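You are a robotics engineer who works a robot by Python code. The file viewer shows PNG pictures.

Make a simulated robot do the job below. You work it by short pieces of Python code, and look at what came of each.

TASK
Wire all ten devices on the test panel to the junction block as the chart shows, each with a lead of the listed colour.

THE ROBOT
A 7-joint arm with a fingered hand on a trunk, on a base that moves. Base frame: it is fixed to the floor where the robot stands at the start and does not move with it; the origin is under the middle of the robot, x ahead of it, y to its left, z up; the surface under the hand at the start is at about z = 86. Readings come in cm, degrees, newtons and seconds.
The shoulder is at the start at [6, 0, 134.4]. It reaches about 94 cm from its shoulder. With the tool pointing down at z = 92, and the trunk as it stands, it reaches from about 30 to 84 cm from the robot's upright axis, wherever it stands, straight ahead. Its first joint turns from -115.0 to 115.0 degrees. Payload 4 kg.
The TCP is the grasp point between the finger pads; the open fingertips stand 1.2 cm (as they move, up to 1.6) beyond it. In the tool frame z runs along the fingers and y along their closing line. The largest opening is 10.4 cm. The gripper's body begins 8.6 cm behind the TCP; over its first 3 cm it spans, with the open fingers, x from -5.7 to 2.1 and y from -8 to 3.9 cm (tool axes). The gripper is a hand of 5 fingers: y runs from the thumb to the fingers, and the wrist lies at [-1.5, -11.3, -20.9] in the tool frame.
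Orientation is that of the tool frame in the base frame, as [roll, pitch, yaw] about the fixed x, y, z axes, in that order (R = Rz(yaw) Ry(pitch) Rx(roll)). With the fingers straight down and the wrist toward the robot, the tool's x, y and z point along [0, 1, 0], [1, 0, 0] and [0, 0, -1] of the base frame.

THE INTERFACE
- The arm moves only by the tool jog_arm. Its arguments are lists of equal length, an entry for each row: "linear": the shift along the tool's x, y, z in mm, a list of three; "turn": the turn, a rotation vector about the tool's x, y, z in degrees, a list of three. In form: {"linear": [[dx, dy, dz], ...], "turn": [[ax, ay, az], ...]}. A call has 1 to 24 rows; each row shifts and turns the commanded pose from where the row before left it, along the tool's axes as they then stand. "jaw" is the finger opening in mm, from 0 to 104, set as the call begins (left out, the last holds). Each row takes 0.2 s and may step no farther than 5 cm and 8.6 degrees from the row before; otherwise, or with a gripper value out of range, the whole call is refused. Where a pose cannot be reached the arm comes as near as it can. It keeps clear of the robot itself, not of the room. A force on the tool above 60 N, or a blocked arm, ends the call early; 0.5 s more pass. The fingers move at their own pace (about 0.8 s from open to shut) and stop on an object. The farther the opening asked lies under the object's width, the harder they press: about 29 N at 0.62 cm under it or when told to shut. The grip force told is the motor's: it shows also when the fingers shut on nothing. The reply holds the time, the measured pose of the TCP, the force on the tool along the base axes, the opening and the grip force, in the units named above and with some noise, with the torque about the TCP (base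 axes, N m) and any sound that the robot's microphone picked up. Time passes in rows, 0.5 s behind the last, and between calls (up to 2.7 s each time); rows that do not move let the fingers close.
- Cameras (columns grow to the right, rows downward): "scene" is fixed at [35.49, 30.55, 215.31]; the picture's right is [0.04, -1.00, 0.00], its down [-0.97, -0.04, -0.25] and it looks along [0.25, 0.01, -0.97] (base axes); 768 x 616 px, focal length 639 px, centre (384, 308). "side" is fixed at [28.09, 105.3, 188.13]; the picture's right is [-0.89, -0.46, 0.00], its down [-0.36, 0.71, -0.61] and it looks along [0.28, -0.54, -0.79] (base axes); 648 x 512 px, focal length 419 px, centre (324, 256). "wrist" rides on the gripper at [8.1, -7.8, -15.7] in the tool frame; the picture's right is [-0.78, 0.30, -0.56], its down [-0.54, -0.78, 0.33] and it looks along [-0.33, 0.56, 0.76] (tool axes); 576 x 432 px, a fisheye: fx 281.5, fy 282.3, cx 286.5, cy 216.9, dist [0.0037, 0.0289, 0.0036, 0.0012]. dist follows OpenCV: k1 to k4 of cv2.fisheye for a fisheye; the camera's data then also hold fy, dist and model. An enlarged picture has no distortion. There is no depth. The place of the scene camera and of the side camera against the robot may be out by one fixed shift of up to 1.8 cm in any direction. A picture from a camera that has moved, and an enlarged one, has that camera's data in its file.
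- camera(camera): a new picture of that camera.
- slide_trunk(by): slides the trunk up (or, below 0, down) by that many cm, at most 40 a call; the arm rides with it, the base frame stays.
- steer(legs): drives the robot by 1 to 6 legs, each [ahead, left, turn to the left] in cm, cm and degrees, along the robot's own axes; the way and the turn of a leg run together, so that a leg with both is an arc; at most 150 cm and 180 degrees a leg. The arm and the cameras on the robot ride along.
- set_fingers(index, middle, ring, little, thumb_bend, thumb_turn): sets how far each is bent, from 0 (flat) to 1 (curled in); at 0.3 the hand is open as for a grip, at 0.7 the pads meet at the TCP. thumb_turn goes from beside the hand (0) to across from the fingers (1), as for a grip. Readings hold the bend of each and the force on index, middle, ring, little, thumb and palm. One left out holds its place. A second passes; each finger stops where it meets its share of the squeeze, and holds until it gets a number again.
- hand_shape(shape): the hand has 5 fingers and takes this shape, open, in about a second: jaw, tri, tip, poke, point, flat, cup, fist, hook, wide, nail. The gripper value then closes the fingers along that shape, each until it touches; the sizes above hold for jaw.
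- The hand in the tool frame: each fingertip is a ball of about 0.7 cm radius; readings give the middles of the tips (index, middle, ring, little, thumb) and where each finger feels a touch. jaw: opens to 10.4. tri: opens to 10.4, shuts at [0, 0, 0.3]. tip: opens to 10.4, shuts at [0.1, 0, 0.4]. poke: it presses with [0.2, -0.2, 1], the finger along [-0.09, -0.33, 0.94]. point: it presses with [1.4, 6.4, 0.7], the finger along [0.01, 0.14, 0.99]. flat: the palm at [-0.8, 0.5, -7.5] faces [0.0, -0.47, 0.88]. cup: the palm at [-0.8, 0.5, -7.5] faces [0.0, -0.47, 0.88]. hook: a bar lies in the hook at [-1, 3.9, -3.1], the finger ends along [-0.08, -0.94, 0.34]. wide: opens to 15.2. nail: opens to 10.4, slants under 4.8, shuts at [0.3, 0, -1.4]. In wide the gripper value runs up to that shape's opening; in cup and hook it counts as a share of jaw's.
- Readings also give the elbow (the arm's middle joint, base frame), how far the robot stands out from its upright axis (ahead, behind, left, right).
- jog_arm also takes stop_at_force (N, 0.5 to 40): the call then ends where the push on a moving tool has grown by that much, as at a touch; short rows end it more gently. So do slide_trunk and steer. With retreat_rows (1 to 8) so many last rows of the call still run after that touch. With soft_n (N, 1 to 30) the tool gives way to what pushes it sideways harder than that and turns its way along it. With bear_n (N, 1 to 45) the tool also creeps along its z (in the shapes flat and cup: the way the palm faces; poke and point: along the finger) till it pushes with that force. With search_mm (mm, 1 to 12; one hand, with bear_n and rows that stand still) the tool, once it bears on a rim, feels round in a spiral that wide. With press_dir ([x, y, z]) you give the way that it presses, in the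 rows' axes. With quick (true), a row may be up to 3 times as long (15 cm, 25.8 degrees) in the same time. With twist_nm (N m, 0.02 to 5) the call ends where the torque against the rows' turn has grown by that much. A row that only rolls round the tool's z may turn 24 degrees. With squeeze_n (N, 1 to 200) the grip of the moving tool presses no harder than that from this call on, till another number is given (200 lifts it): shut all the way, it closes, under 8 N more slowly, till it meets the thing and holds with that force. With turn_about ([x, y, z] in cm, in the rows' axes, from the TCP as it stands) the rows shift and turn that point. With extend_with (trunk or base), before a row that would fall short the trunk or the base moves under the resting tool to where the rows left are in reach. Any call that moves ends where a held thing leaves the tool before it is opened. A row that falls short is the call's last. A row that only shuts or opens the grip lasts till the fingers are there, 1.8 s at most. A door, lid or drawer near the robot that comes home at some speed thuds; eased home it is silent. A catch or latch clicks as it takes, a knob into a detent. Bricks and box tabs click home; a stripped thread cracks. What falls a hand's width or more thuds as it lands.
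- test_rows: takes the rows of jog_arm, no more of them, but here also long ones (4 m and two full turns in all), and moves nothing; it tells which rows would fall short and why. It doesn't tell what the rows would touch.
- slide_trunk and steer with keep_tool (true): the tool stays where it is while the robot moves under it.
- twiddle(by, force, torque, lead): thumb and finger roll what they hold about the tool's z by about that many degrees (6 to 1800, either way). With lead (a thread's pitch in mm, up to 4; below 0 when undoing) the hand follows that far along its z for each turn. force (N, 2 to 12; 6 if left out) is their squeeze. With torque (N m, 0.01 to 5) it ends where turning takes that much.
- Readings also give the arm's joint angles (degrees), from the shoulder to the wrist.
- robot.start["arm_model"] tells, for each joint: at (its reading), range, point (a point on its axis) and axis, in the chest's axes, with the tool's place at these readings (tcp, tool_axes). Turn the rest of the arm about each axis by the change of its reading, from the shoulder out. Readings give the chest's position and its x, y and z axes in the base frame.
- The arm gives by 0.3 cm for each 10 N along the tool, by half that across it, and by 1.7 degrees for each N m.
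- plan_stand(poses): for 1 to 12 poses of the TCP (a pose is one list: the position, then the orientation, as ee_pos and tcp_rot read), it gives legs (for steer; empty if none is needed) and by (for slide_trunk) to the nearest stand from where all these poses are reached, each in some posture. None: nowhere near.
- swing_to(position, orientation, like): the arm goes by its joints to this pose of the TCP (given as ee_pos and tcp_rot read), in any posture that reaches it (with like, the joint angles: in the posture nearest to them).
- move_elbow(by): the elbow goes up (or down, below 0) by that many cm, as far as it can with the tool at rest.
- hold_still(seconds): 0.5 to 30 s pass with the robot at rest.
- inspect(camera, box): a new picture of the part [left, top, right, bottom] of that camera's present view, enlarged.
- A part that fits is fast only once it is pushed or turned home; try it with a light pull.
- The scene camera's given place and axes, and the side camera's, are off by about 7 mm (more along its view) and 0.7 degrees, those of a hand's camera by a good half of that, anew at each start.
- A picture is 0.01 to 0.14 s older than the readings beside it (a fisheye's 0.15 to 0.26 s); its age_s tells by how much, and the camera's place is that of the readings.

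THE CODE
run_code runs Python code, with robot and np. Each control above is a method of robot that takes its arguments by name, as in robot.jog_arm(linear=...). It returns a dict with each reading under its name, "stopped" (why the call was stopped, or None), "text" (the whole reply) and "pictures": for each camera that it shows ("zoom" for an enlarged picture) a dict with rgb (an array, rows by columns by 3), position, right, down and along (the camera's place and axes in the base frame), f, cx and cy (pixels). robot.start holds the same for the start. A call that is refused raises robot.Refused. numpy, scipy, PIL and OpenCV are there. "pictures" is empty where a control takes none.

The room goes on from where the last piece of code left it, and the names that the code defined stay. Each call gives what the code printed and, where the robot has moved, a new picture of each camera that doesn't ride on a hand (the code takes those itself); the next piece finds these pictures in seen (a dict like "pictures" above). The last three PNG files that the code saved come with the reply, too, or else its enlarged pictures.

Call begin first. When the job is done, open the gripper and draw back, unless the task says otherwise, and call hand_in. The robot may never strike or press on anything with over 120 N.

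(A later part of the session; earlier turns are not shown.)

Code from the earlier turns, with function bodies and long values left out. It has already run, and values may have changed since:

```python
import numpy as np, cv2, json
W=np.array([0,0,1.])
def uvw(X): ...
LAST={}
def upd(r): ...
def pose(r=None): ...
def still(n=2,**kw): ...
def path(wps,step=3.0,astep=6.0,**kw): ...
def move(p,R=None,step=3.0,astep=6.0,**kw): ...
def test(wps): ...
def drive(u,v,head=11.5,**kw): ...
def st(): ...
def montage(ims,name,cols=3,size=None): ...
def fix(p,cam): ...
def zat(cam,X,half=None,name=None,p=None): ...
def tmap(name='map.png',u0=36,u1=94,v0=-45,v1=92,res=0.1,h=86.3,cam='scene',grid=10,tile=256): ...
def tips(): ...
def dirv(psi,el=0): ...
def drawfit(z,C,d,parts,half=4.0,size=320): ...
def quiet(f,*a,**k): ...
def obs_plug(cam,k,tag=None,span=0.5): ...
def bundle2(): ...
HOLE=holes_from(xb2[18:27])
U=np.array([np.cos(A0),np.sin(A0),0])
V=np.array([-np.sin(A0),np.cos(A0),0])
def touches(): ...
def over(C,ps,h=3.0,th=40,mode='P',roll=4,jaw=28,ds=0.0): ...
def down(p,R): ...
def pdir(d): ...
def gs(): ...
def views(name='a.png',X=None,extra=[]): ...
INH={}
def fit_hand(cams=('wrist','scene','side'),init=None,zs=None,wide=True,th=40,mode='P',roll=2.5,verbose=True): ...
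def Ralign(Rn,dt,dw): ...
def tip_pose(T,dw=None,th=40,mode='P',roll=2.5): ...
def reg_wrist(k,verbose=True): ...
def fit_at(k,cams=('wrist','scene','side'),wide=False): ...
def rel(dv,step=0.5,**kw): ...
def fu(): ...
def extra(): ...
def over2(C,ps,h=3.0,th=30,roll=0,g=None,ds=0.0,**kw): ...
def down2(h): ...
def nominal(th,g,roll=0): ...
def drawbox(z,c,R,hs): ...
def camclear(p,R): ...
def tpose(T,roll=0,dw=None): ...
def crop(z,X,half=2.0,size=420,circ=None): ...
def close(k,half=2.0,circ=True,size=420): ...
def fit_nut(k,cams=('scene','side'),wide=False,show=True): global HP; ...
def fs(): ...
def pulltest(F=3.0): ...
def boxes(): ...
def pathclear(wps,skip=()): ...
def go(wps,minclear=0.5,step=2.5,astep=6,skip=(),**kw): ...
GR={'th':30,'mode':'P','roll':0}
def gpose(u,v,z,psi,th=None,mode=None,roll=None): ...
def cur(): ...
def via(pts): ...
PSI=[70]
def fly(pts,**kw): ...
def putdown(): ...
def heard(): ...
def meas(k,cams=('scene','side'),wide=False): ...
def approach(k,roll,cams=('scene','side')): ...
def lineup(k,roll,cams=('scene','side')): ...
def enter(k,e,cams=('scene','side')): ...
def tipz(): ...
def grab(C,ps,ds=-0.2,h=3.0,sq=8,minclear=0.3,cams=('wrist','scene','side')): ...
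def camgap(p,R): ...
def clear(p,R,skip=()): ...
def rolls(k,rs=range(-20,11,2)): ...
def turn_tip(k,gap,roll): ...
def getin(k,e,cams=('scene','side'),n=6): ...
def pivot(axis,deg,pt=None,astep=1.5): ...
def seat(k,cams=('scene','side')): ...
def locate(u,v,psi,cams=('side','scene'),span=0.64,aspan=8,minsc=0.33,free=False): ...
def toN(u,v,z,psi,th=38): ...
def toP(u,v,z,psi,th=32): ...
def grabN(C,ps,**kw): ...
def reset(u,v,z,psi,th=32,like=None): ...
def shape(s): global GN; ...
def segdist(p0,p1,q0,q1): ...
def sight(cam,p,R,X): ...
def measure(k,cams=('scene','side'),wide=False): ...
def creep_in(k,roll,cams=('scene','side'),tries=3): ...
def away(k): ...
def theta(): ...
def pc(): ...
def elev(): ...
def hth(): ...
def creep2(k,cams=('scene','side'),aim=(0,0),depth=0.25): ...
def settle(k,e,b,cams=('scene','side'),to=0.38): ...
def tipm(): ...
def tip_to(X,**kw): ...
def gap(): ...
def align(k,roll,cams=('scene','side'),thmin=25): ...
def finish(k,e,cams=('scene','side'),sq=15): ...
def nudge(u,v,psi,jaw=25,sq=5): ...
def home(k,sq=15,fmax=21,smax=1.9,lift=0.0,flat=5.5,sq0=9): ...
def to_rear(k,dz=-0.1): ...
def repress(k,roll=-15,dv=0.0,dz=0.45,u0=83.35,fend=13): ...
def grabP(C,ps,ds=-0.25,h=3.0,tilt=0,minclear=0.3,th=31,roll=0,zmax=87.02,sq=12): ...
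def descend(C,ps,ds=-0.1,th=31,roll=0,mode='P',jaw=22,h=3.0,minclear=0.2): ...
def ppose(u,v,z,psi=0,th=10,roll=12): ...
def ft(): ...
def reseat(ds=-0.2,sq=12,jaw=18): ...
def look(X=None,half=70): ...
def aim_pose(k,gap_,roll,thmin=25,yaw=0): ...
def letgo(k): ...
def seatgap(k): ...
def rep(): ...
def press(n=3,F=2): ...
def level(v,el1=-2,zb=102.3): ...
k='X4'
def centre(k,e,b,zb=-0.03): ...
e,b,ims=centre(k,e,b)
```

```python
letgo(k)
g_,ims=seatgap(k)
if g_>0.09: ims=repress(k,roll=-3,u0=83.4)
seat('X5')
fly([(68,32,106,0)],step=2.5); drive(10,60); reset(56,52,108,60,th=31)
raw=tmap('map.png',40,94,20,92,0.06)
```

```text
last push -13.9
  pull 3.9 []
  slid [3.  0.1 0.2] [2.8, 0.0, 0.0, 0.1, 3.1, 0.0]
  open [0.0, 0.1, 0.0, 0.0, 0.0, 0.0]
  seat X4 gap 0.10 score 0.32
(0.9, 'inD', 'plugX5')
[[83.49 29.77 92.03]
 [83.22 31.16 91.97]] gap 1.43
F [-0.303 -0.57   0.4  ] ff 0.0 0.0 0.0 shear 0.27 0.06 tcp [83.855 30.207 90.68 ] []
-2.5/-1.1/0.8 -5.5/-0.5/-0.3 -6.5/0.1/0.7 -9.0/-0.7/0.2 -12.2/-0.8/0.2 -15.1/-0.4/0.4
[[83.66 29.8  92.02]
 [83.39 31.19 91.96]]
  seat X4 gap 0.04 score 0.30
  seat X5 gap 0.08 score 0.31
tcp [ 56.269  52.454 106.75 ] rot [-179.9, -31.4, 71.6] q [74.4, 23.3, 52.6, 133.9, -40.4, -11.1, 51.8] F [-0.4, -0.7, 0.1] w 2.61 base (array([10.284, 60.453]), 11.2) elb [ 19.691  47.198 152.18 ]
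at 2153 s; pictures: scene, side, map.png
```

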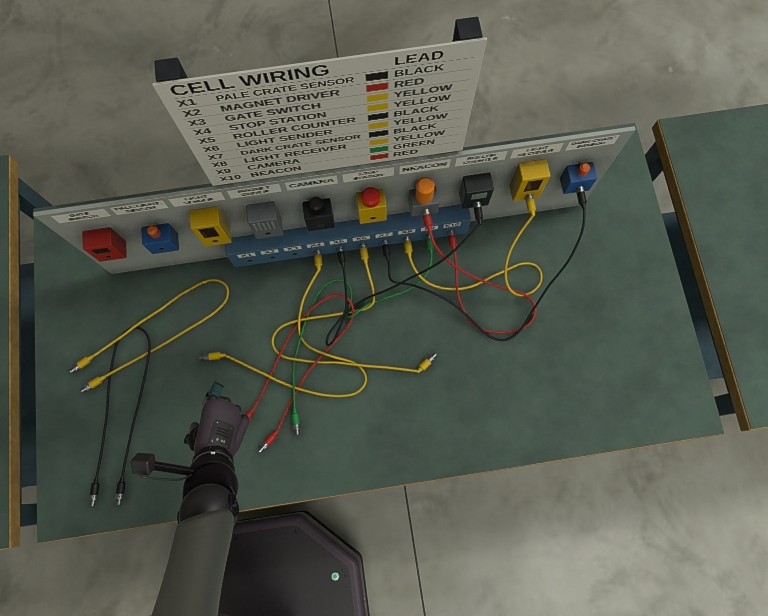

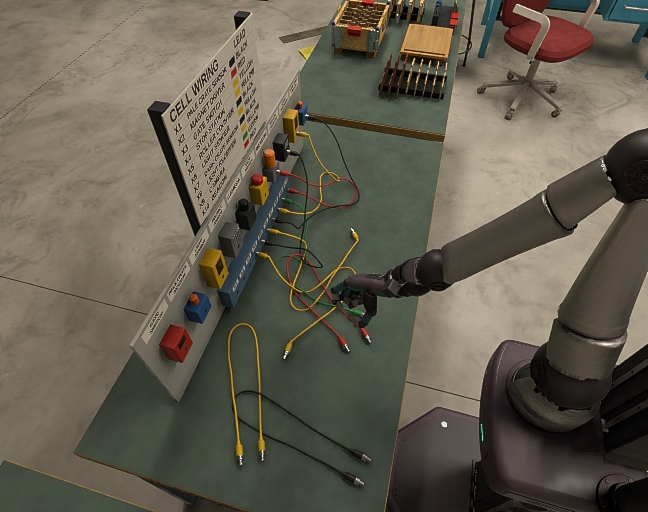

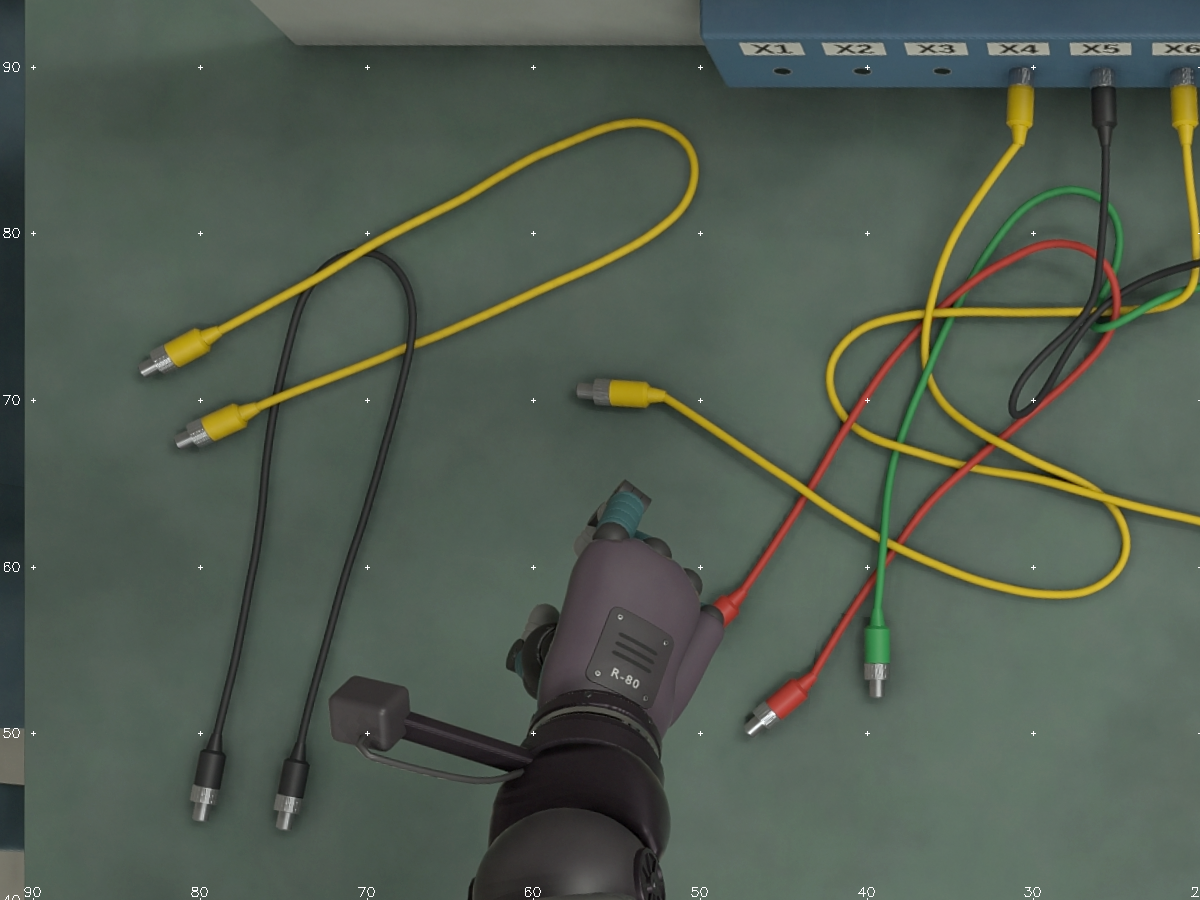

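```python
upd(robot.hand_shape(shape='point')); PT=np.array(LAST['fingertips'][0])
def sweep(pts,psi=0,th=10,roll=10,z=86.8,F=4,step=0.5):
    kw=dict(psi=psi,th=th,roll=roll)
    W1=[ppose(*pts[0],98,**kw),ppose(*pts[0],90,**kw)]
    Wa=W1+[ppose(*p_,z,**kw) for p_ in pts]; t=test(Wa); cg=min(camgap(*w) for w in Wa)
    if not t.startswith('every') or cg[0]<0.8: raise RuntimeError(t+str(cg))
    path(W1,2,5)
    d=np.array([*pts[0],z+0.4])-ft(); r=rel(U*d[0]+V*d[1]+W*d[2],step=0.5,stop_at_force=3)
    if r['stopped']: return
    rel(-W*0.4,step=0.12,stop_at_force=1.5)
    for P_ in pts[1:]:
        d=np.array([*P_,z])-ft(); r=rel(U*d[0]+V*d[1]+W*d[2],step=step,stop_at_force=F); still(2); print(ft().round(1),fu().round(1))
        if r['stopped']: break
sweep([(71.1,79.6),(77.5,82.0)],psi=40,step=0.35)
rel(-dirv(20)*2.0,step=0.2); rel(W*8,step=1.5)
move(*ppose(62,62,102,psi=40),step=2.5)
raw=tmap('map.png',56,94,46,92,0.05)
```

```text
[77.3 82.1 86.7] [-0.5 -0.2 -0.3]
at 2175 s; pictures: scene, side, map.png
```

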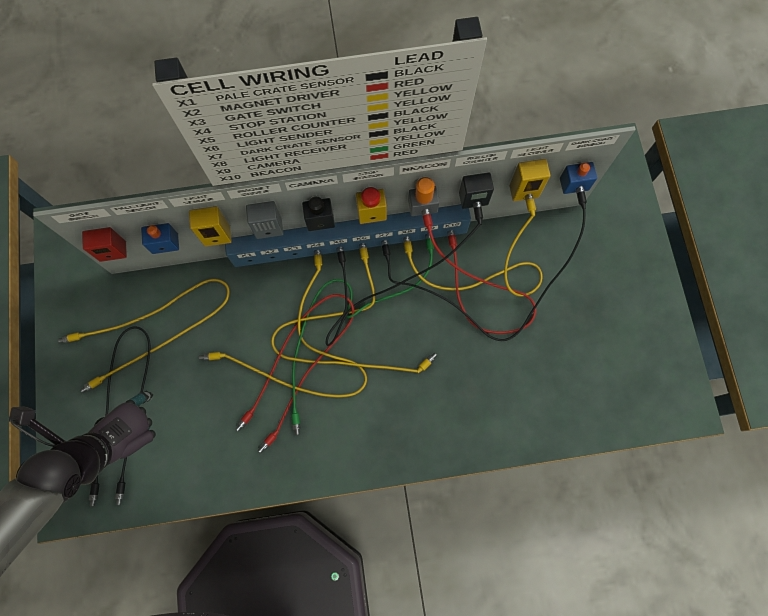

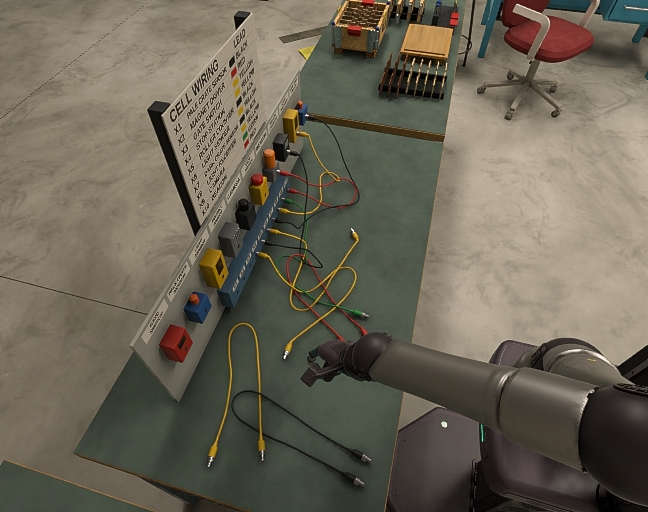

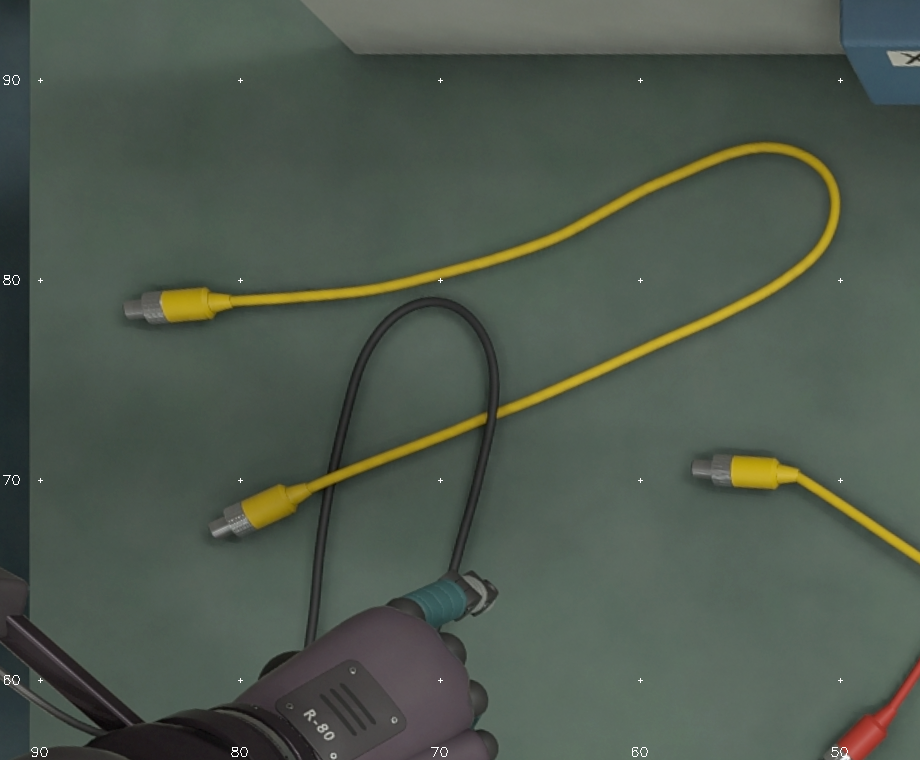

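```python
shape('nail'); GR.update(mode='P',th=31,roll=0); reset(66,66,104,80,th=31)
C,ps,ims0=locate(78.8,82.7,95)
c=uvw(C); still(3,jaw=25)
fly([(c[0],c[1],96,ps)],step=2.5); st()
ims=grabP(C,ps,ds=-0.25)
montage(ims0+ims,'a.png',5)
```

```text
tcp [ 66.162  66.514 102.69 ] rot [180.0, -31.0, 91.9] q [39.3, 39.7, 41.4, 116.8, -18.0, -8.1, 24.4] F [0.8, -0.3, -0.4] w 2.69 base (array([10.284, 60.453]), 11.2) elb [ 33.548  45.662 147.27 ]
plug [78.672 82.313 86.65 ] psi 94.9 el 0.0 score 0.71
tcp [78.861 82.869 94.78 ] rot [179.9, -31.2, 106.4] q [10.9, 65.0, 35.5, 79.9, -18.6, 2.6, 18.7] F [-0.6, -0.7, 0.4] w 2.58 base (array([10.284, 60.453]), 11.2) elb [ 47.245  53.802 134.98 ]
pressed z 86.75 86.93 [0.6, 0.1, 0.0, 0.0, 1.8, 0.0] 0 off [-0.3 -0.2]
closed z 86.7 86.82 gap 2.49 [9.5, 0.0, 0.0, 0.0, 7.0, 0.0]
lifted gap 2.40 [7.2, 0.1, 0.0, 0.1, 7.2, 0.0] [-0.1 -0.1 -0.6]
plug axis above tips -0.08 psi 99.0 el -1.8 [0.54, 0.47, 0.59] theta 32.5
at 2195 s; pictures: scene, side, a.png
```

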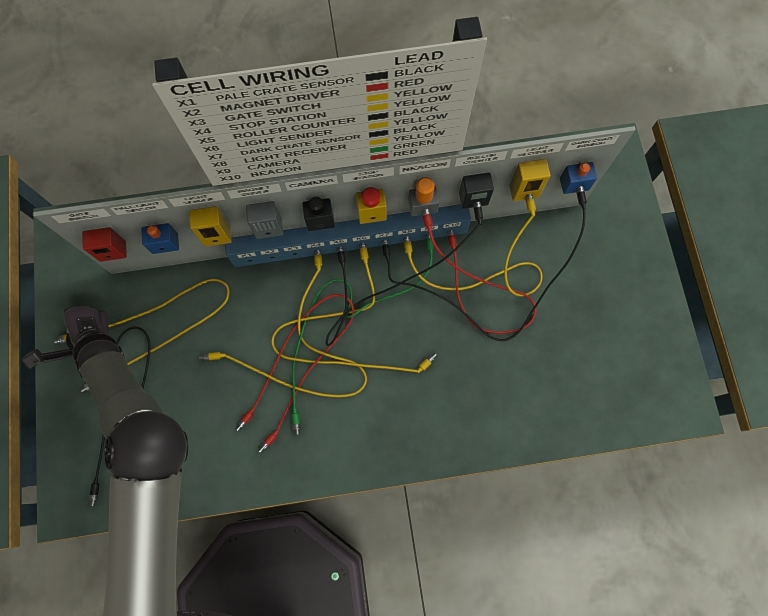

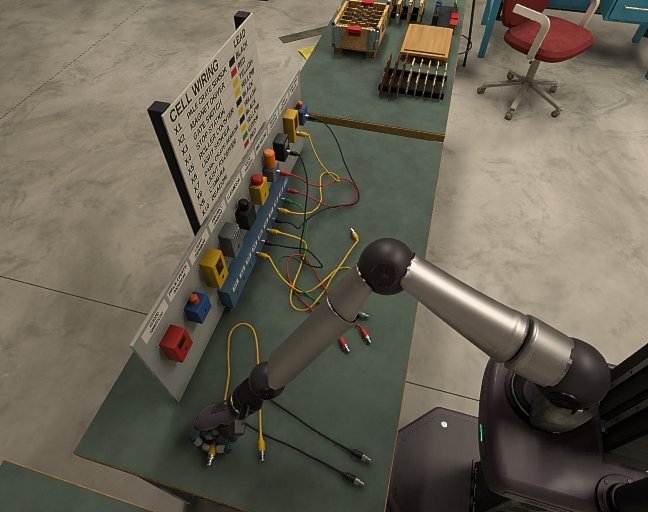

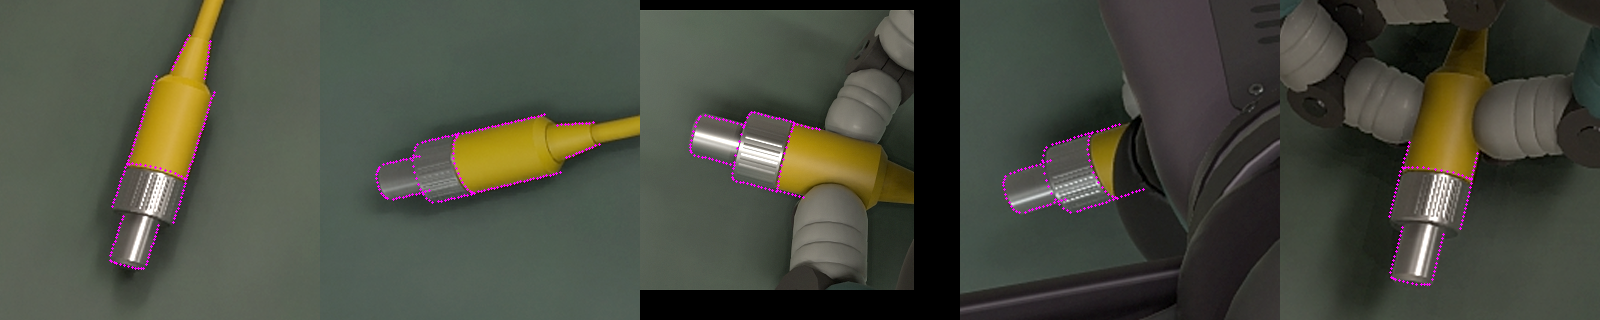

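```python
still(3,jaw=0,squeeze_n=15)
fly([(75,77,97,75),(71,64,105,35)],step=1.0); still(2); rep()
drive(10,52); rep()
drive(10,39,keep_tool=True)
fly([(72,46,104,5),(76,37,97,0),(79,35.5,93,0)],step=1.0); still(2); rep()
k='X3'
ims=fit_hand(init=(INH['c'],INH['d'])); print(theta(),pc(),tipm()); print(rolls(k,range(-21,6,3)))
def sights(k,rs=range(-24,7,3),thmin=31):
    for r_ in rs: 
        P_=aim_pose(k,0.2,r_,thmin)[0]; print(r_,round(sight('side',*P_,HOLE[k]-U*1.2),1),round(sight('scene',*P_,HOLE[k]-U*1.2),1),end=' | ')
    print()
sights(k)
montage(ims+close(k,size=320),'a.png',3); st()
```

```text
[ 71.   64.  104.8] [-0.   0.  -0.3] 7.6 7.6 2.45
[ 70.7  55.5 104.7] [-0.1  1.1 -0.5] 7.5 7.6 2.45
[79.1 35.5 92.9] [-0.  0.  0.] 7.9 7.9 2.44
in hand c [ 0.411 -0.305 -1.188] d [ 0.867 -0.113  0.485] tip [82.532 36.103 92.904] psi 6.5 el 1.7 [0.46, 0.57, 0.45]
29.199899779926227 [79.374 35.742 92.811] [79.117 35.601 92.927]
[(-21, -0.79, 0.5), (-18, -0.79, 0.5), (-15, -0.78, 0.5), (-12, -0.76, 0.5), (-9, -0.56, 0.5), (-6, -0.36, 0.5), (-3, -0.16, 0.5), (0, 0.56, 0.4), (3, -0.08, 0.2)]
-24 2.9 3.6 | -21 2.9 3.4 | -18 2.6 3.2 | -15 2.4 3.0 | -12 1.6 2.9 | -9 0.7 2.8 | -6 -0.1 2.7 | -3 -0.7 2.6 | 0 0.2 2.6 | 3 1.0 2.6 | 6 1.1 2.6 | 
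tcp [79.632 35.437 91.58 ] rot [-180.0, -30.9, 11.8] q [-49.8, 92.9, -75.7, 81.5, 61.3, 34.5, 85.8] F [0.1, 0.6, -0.2] w 0.81 base (array([10.122, 38.618]), 11.0) elb [ 38.723  65.075 117.97 ]
at 2215 s; pictures: scene, side, a.png
```

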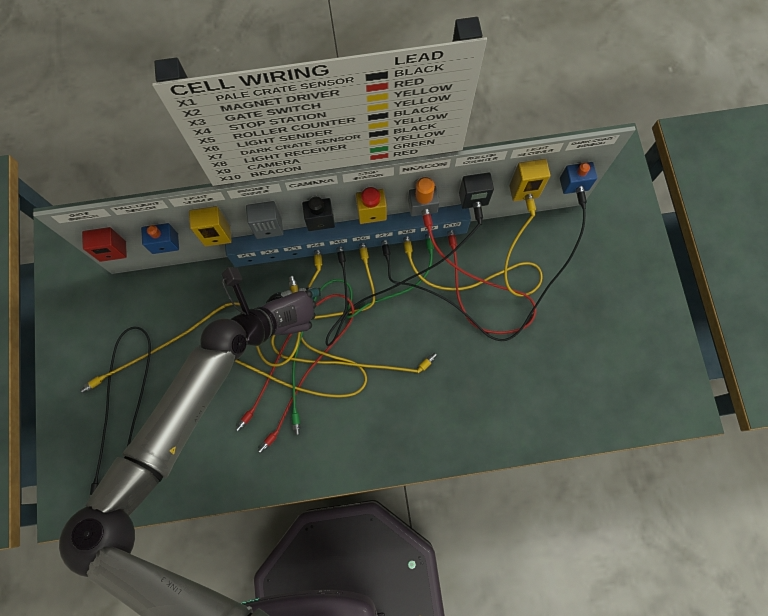

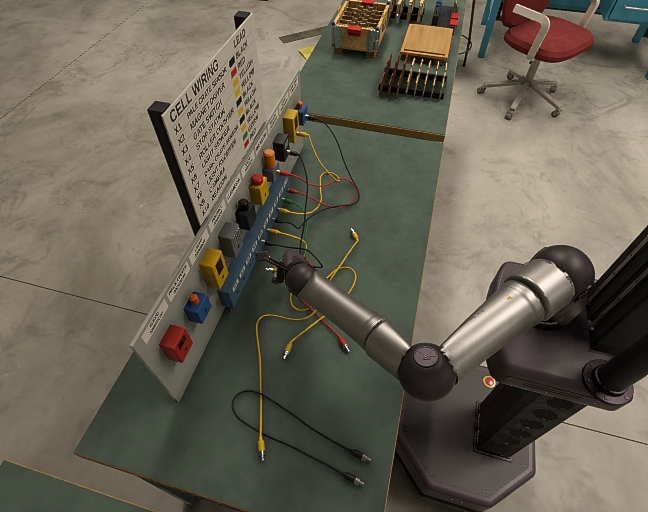

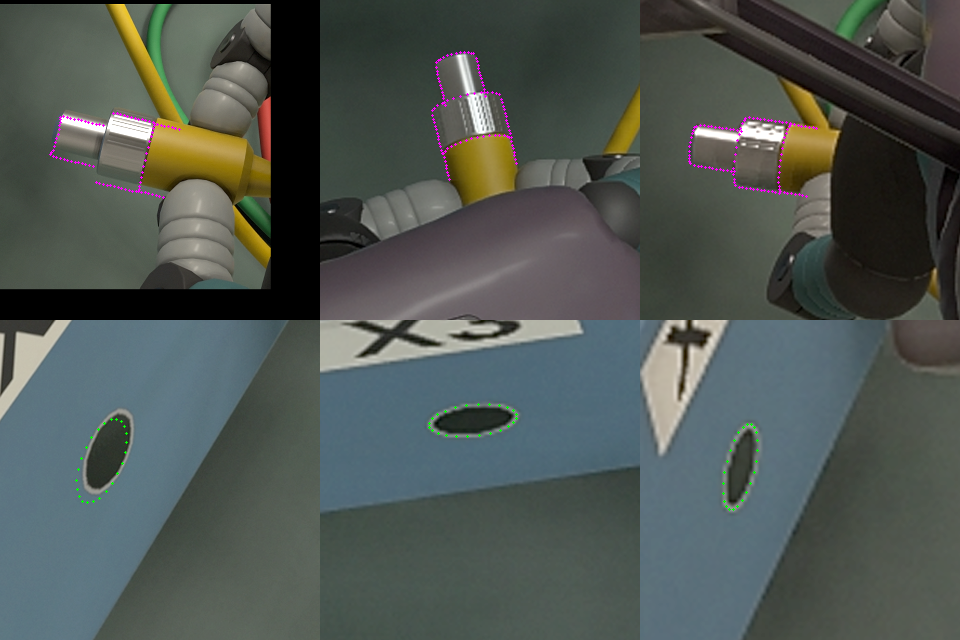

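```python
def align(k,roll,cams=('scene','side'),thmin=25,yaw=0):
    (p,R),el=aim_pose(k,2.4,roll,thmin,yaw)
    print('final',clear(p+U*3.8,R))
    go([(p-U*2,R),(p,R)],step=0.8,astep=3,minclear=0.2); PSI[0]=0; still(3)
    e,d,ims=measure(k,cams,wide=True); print('  theta %.1f gap %.2f'%(theta(),gap()),fu().round(1))
    for i in range(2):
        (p,R),el=aim_pose(k,1.5,roll,thmin,yaw)
        if el>9: montage(ims,'a.png',3); raise RuntimeError('plug pitched in the grip')
        if clear(p,R)[0]<0: raise RuntimeError(f'too close {clear(p,R)}')
        move(p,R,step=0.4,astep=1.5); still(2); e,d,ims=measure(k,cams); print('  theta %.1f hand %.1f'%(theta(),hth()))
        if abs(d[0]-yaw)<2.2 and abs(d[1]-el)<3: break
    return ims
upd(robot.move_elbow(by=15)); st()
ims=align(k,-14,thmin=32.5,yaw=1.5)
e,b,f,ims=creep2(k,aim=(0,-0.08)); print(camgap(pose()[0]+U*1.3,pose()[1]))
montage(ims+close(k,size=320),'a.png',5)
```

```text
tcp [79.64  35.476 91.6  ] rot [-180.0, -30.9, 11.9] q [-34.9, 69.0, -39.8, 81.6, -21.7, 24.0, 141.2] F [0.6, -0.5, -0.7] w 0.81 base (array([10.122, 38.618]), 11.0) elb [ 42.806  57.065 132.2  ]
final (0.64, 'cam', 'LSEND')
  tip-hole [-2.38 -0.16  0.06] dir 0.5 1.7 [0.71, 0.5]
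  theta 31.2 gap 2.44 [ 0.1 -0.2  0. ]
  tip-hole [-1.51  0.04  0.06] dir 1.1 1.9 [0.74, 0.54]
  theta 30.7 hand 33.9
  tip-hole [-1.51  0.04  0.07] dir 1.2 1.9 [0.74, 0.55]
  tip-hole [-0.9  -0.03 -0.2 ] dir 1.1 0.8 [0.72, 0.53]
  tip-hole [-0.58  0.04 -0.08] dir 1.0 -0.2 [0.7, 0.49]
  tip-hole [-0.28  0.04 -0.05] dir 1.4 0.1 [0.66, 0.5]
  tip-hole [-0.18  0.02 -0.05] dir 0.9 -0.3 [0.65, 0.49]
 F [-3.1  0.1 -0.6] tip-hole [ 0.192 -0.017 -0.159] body [-0.086 -0.075] dir 1.2 -1.5 -1.5 [0.72, 0.52]
(0.68, 'LSEND')
at 2230 s; pictures: scene, side, a.png
```

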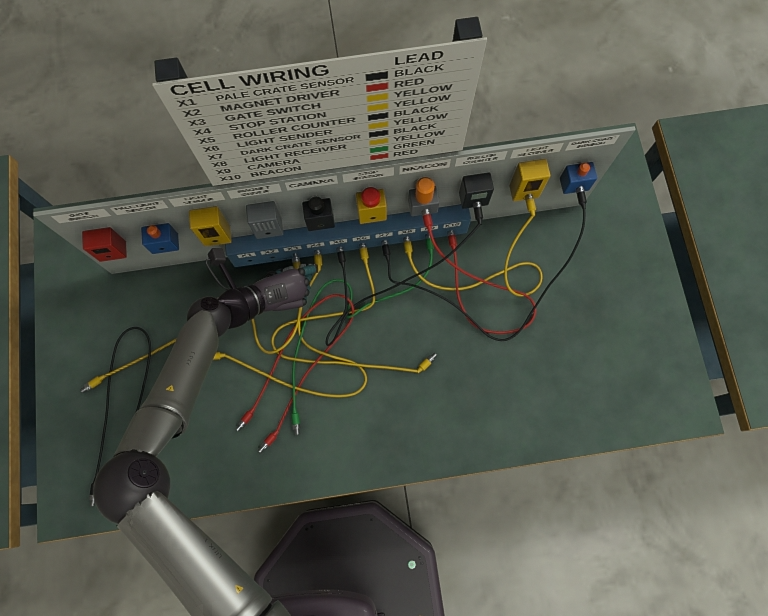

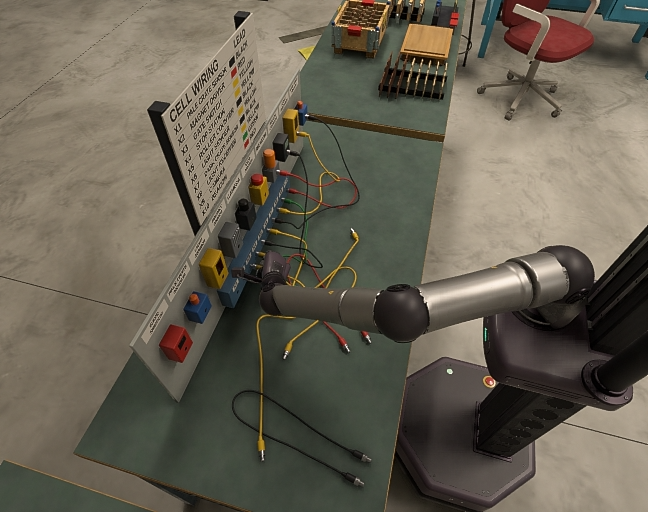

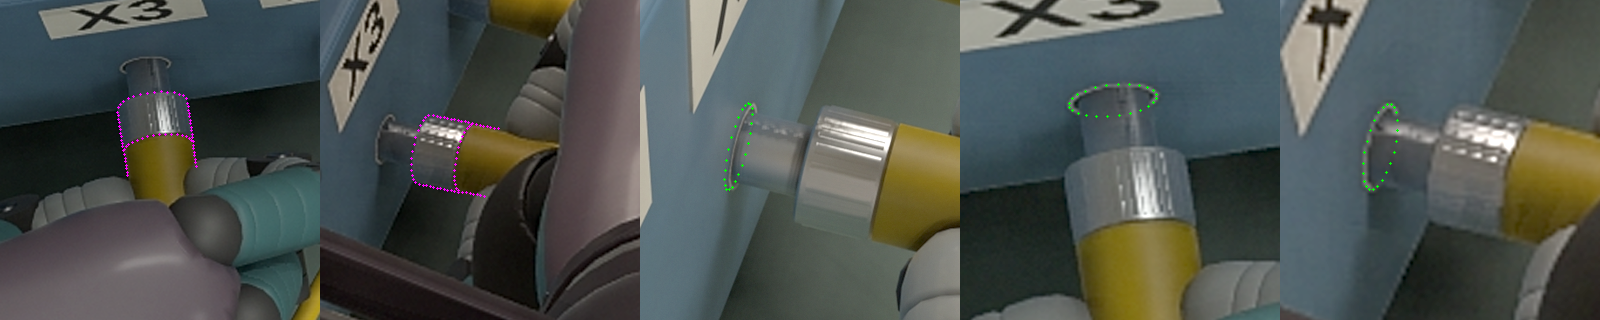

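```python
e,b,ims=centre(k,e,b)
sn=finish(k,e)
```

```text
F [-3.251 -0.702 -0.31 ] ff 11.6 11.1 0.1 shear 0.06 0.54 tcp [85.104 34.196 90.28 ] []
tip-hole [ 0.201 -0.017 -0.204] body [-0.095 -0.021] dir 1.4 -3.3 -3.3 [0.7, 0.53]
 F [-4.1 -1.  -0.2] tip-hole [ 0.387 -0.037 -0.21 ] body [-0.071 -0.024] dir 0.6 -3.4 -3.4 [0.68, 0.5]
  push -5.1/-0.3/-0.4(2.40) -6.7/-1.4/-0.1(2.36) -7.2/-0.5/-0.3(2.39) -10.6/-1.4/-1.1(2.49) -13.0/-4.1/-0.8(2.47) -16.2/-3.6/-0.4(2.47) -20.3/-2.7/-0.3(2.41) -23.0/-2.3/-0.9(2.50)
F [-22.962  -2.309  -0.88 ] ff 31.0 23.9 0.0 shear 0.81 0.99 tcp [85.648 33.817 90.1  ] []
snap False
  seat X3 gap 0.52 score 0.15
at 2247 s; pictures: scene, side, a.png
```

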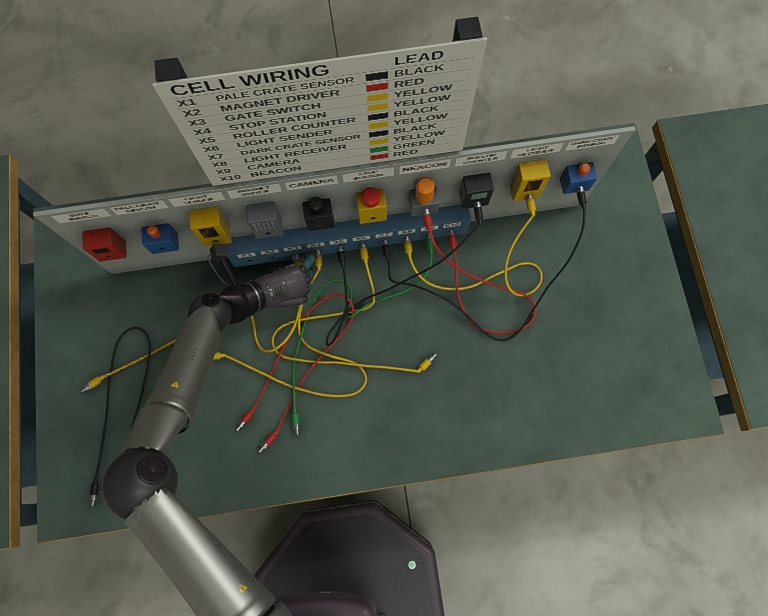

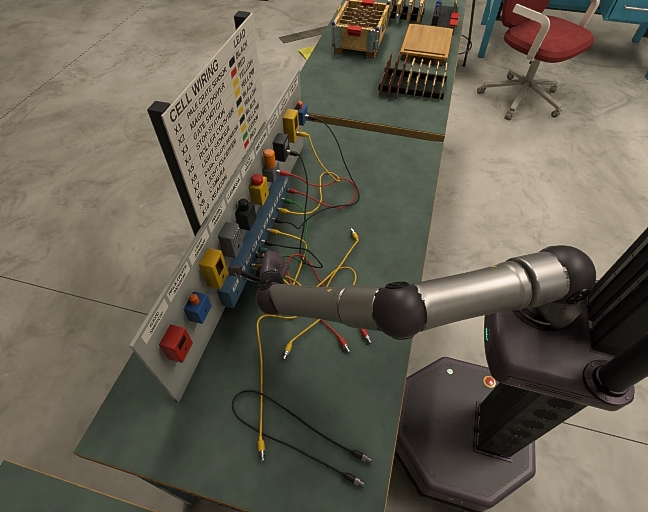

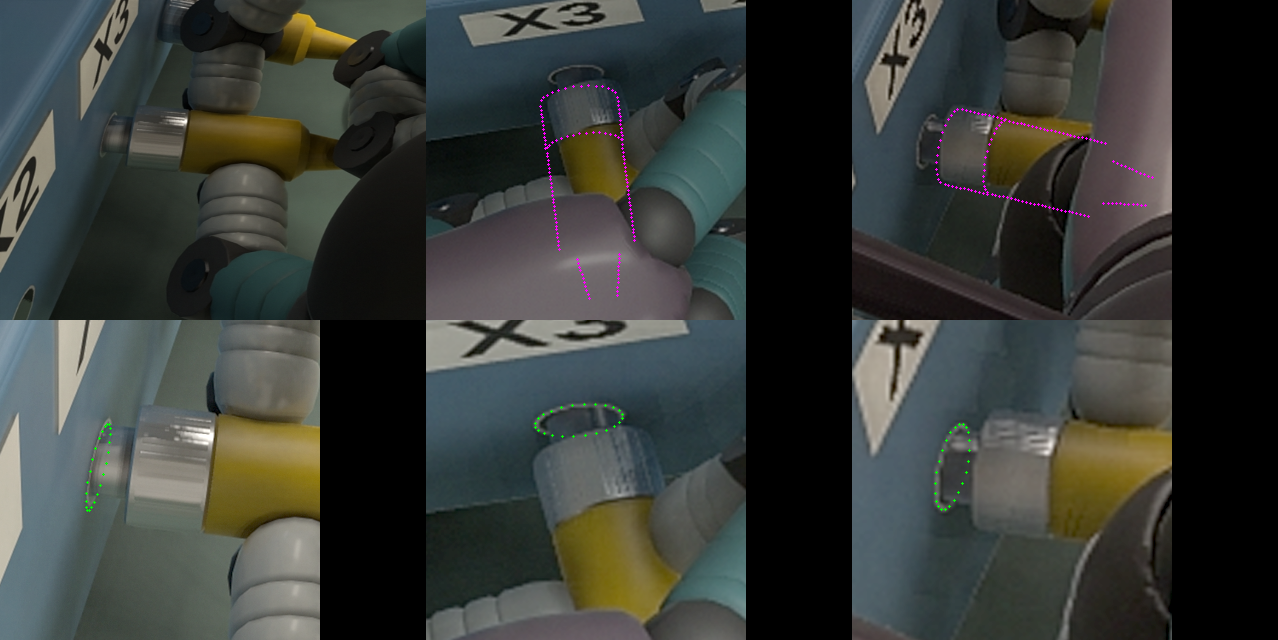

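```python
print(k); still(3); fs()
for i in range(5):
    if fu()[0]>-4: break
    rel(-U*0.15,step=0.06); still(3); fs()
still(3,jaw=0,squeeze_n=9); fs()
e,b,ims=fit_nut(k)
ims2=seat(k)
w=zat('wrist',HOLE[k]-U*2,half=60)['rgb']
montage([cv2.resize(w,(426,320))]+ims2+close(k,size=320),'a.png',3)
```

```text
X3
F [-23.15  -2.72  -0.89] ff 31.0 24.0 0.0 shear 0.81 0.99 tcp [85.648 33.817 90.1  ] []
F [-19.167  -3.753  -0.21 ] ff 28.8 22.3 0.0 shear 0.81 0.99 tcp [85.638 33.819 90.1  ] []
F [-16.523  -4.497  -1.55 ] ff 27.4 21.1 0.0 shear 0.81 1.01 tcp [85.63  33.831 90.11 ] []
F [-14.589  -3.501  -1.26 ] ff 26.0 20.8 0.0 shear 0.81 1.01 tcp [85.611 33.835 90.12 ] []
F [-12.969  -3.909  -1.38 ] ff 25.1 19.5 0.1 shear 0.81 1.01 tcp [85.601 33.837 90.13 ] []
F [-7.533 -3.999 -1.53 ] ff 21.6 17.1 0.0 shear 0.95 1.06 tcp [85.622 33.986 90.29 ] []
F [-3.69  -0.846  0.48 ] ff 11.4 12.7 0.1 shear 0.24 0.47 tcp [85.862 34.406 90.33 ] []
tip-hole [ 0.59  -0.014 -0.193] body [-0.013 -0.003] dir -0.0 -3.4 -3.4 [0.56, 0.45]
  seat X3 gap 0.48 score 0.28
at 2256 s; pictures: scene, side, a.png
```

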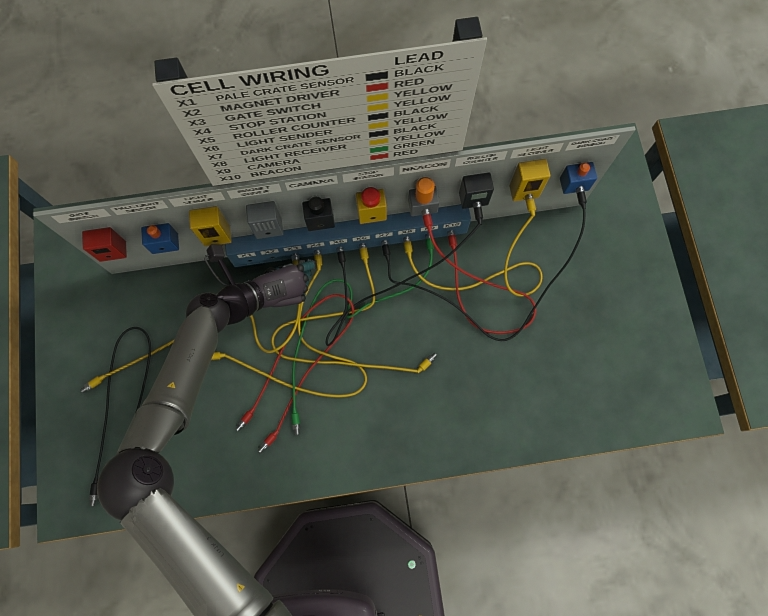

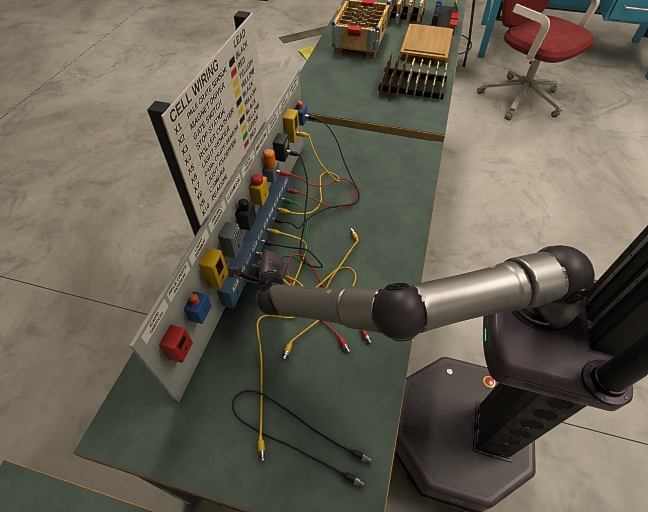

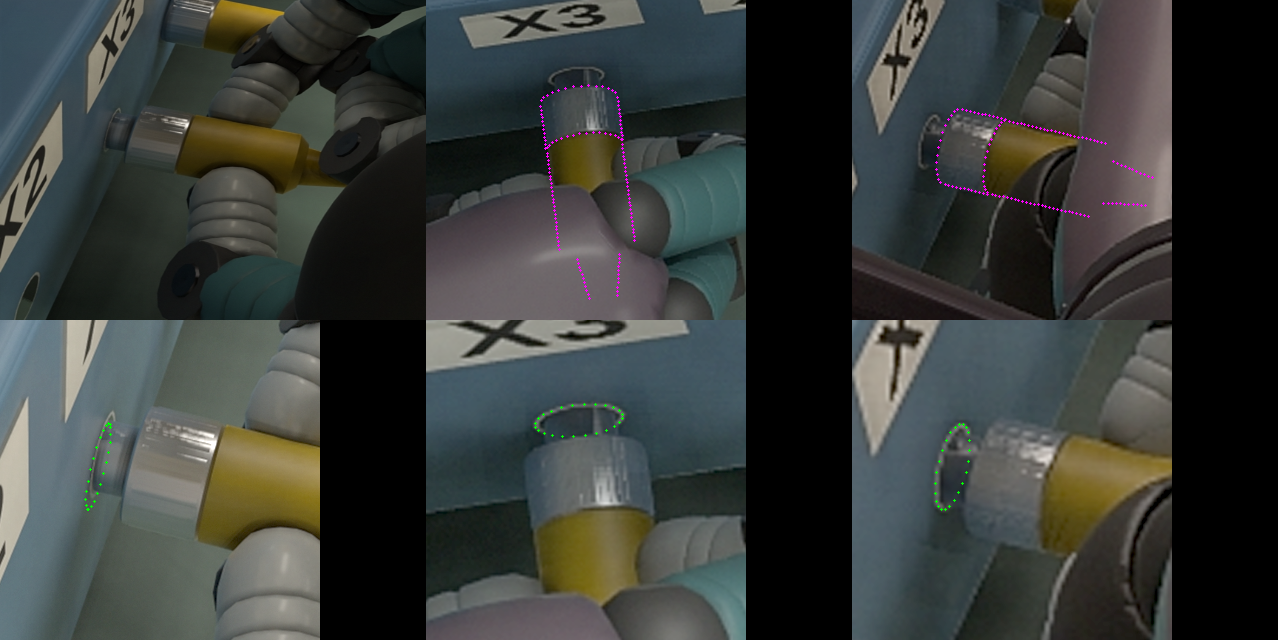

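```python
sn=home(k,sq=15,fmax=19,smax=1.3); print('snap',sn)
ims2=seat(k)
w=zat('wrist',HOLE[k]-U*2,half=60)['rgb']
montage([cv2.resize(w,(426,320))]+ims2+close(k,size=320),'a.png',3)
```

```text
push -4.4/1.6/-0.3(2.45) -5.0/1.2/0.5(2.27) -7.9/2.2/-0.2(2.30) -12.8/3.3/0.1(2.33) -13.5/3.2/0.2(2.33) -15.9/3.4/0.2(2.33) -16.5/3.9/0.4(2.36) -16.9/4.0/-0.0(2.36) -17.6/2.7/1.5(2.36)
F [-17.561   2.736   1.5  ] ff 16.4 20.4 0.0 shear 0.38 0.61 tcp [86.527 34.114 90.25 ] []
snap False
  seat X3 gap 0.52 score 0.15
at 2270 s; pictures: scene, side, a.png
```

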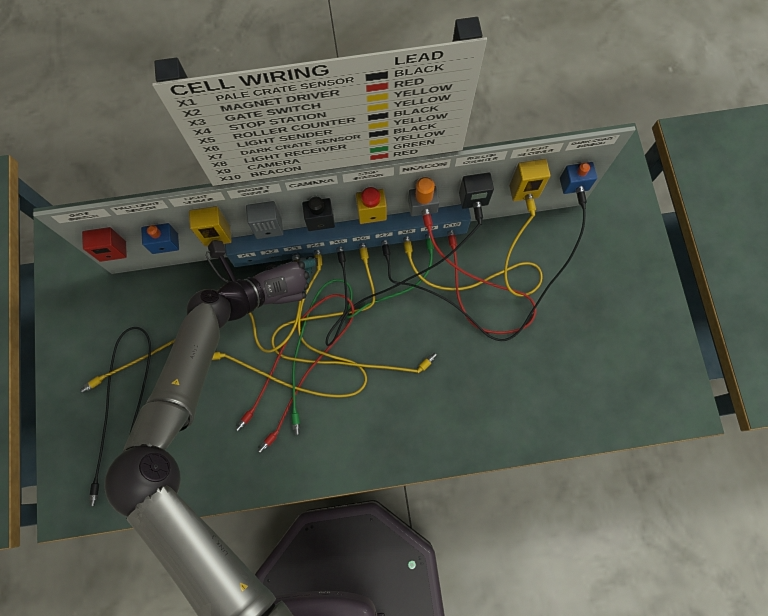

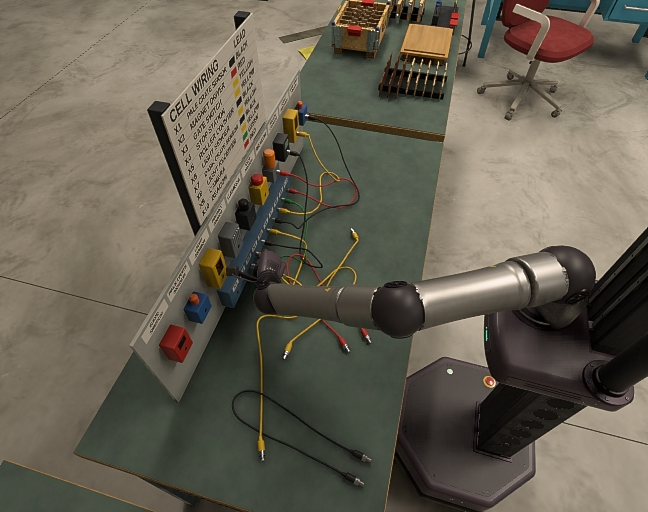

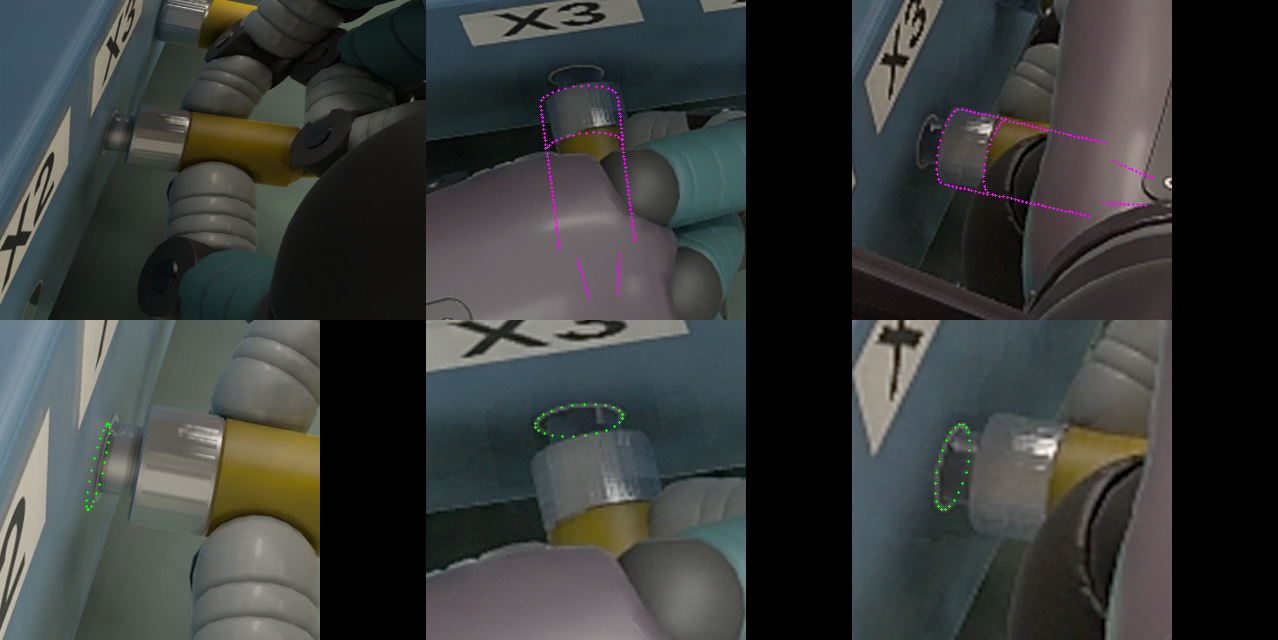

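```python
for i in range(3):
    if fu()[0]>-6: break
    rel(-U*0.15,step=0.06); still(3)
still(3,jaw=0,squeeze_n=8); fs()
ims=to_rear(k)
montage(ims+close(k,size=320),'a.png',3)
```

```text
F [-10.533   1.61    0.54 ] ff 12.1 14.7 0.0 shear 0.36 0.48 tcp [86.458 34.128 90.25 ] []
F [-2.236  1.773  1.61 ] ff 0.1 0.1 4.7 shear -0.27 0.71 tcp [86.188 34.348 90.49 ] []
[[83.29 33.48 91.67]
 [83.56 36.76 90.96]]
F [ 0.206 -0.186  0.37 ] ff 0.0 0.0 0.1 shear -0.27 0.71 tcp [84.004 34.701 90.01 ] []
  seat X3 gap 0.54 score 0.40
at 2285 s; pictures: scene, side, a.png
```

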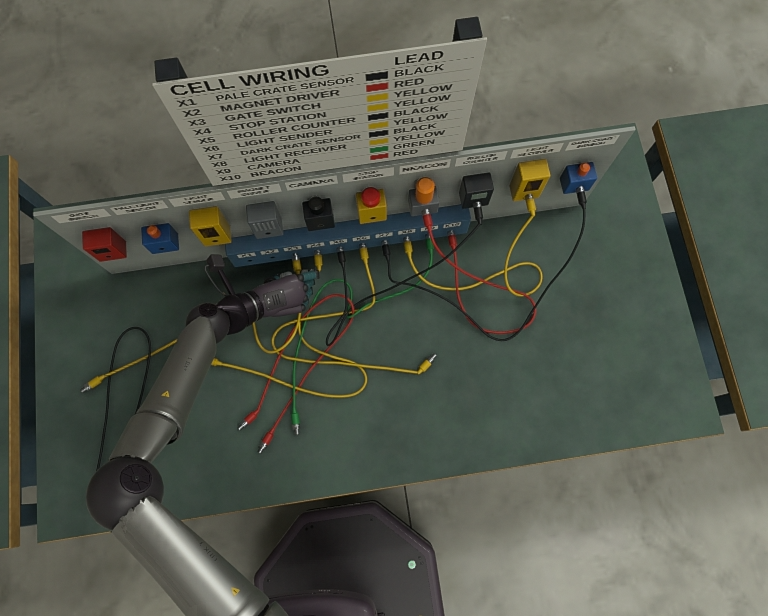

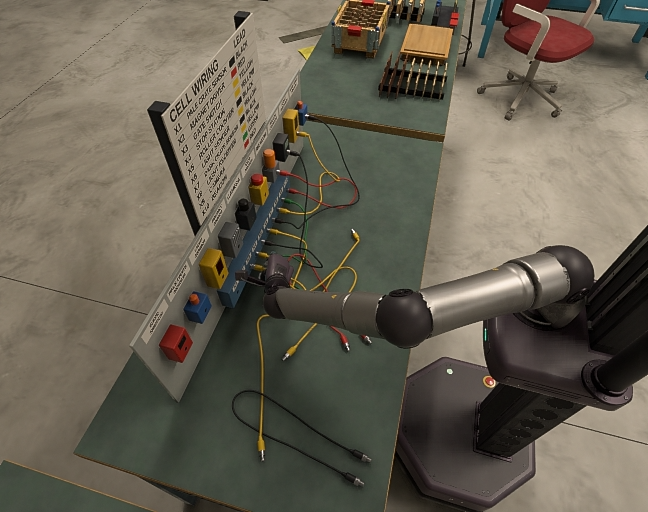

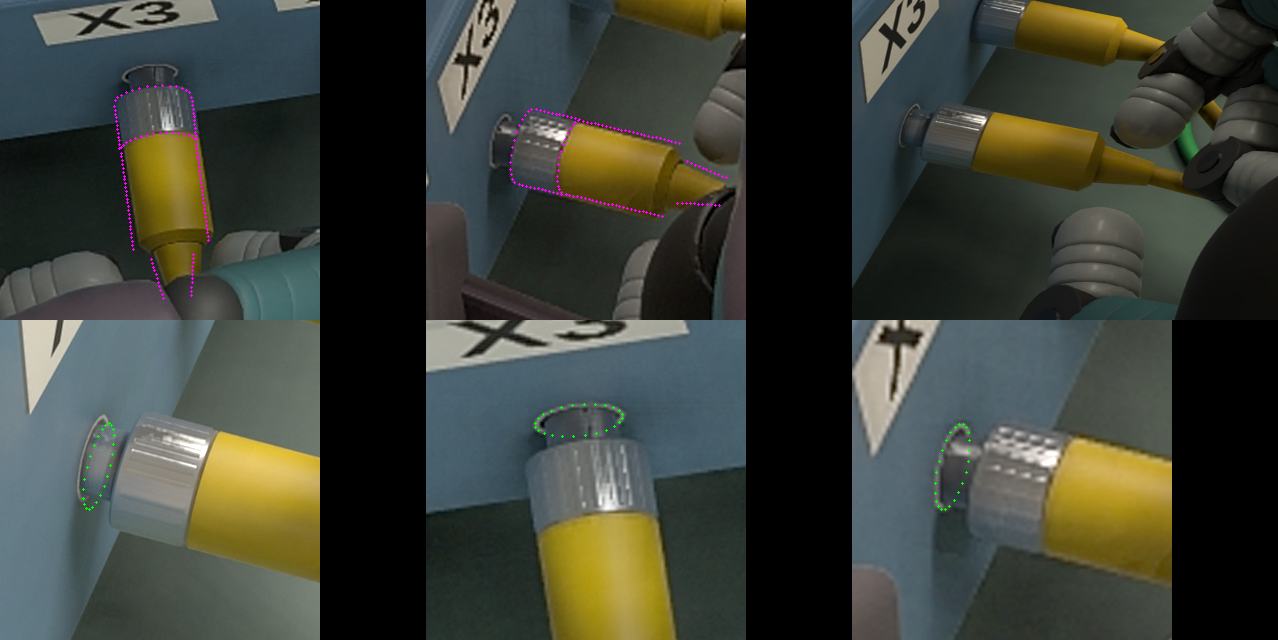

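```python
h=uvw(HOLE[k]); print(h)
tip_to([83.38,h[1]-0.1,h[2]-0.1],step=0.1); still(6,jaw=0,squeeze_n=8); fs(); print(tips()[[0,4]].round(2),gap())
sn=home(k,sq=11,sq0=8,smax=1.3,fmax=24); print('snap',sn)
ims2=seat(k)
w=zat('wrist',HOLE[k]-U*2,half=60)['rgb']
montage([cv2.resize(w,(426,320))]+ims2+close(k,size=320),'a.png',3)
```

```text
[87.765 34.974 91.468]
F [-1.747 -0.494  0.21 ] ff 5.0 3.7 0.1 shear 0.15 0.38 tcp [83.754 34.436 89.98 ] []
[[83.29 34.21 91.45]
 [83.14 35.77 91.07]] 1.6159517319524117
   ['heard: snap'] at 1.05
  push -6.7/-0.6/0.2(1.45) -9.0/-1.2/-0.0(1.25) -9.9/-0.9/0.1(1.25) -12.5/-0.9/-0.3(1.24) -15.4/-0.8/0.1(1.24) -18.0/-1.1/0.1(1.24) -15.9/0.2/-0.1(1.24)
F [-15.888   0.222  -0.13 ] ff 18.3 4.2 0.0 shear 0.19 0.23 tcp [84.409 34.146 89.81 ] []
snap True
  seat X3 gap 0.04 score 0.22
at 2299 s; pictures: scene, side, a.png
```

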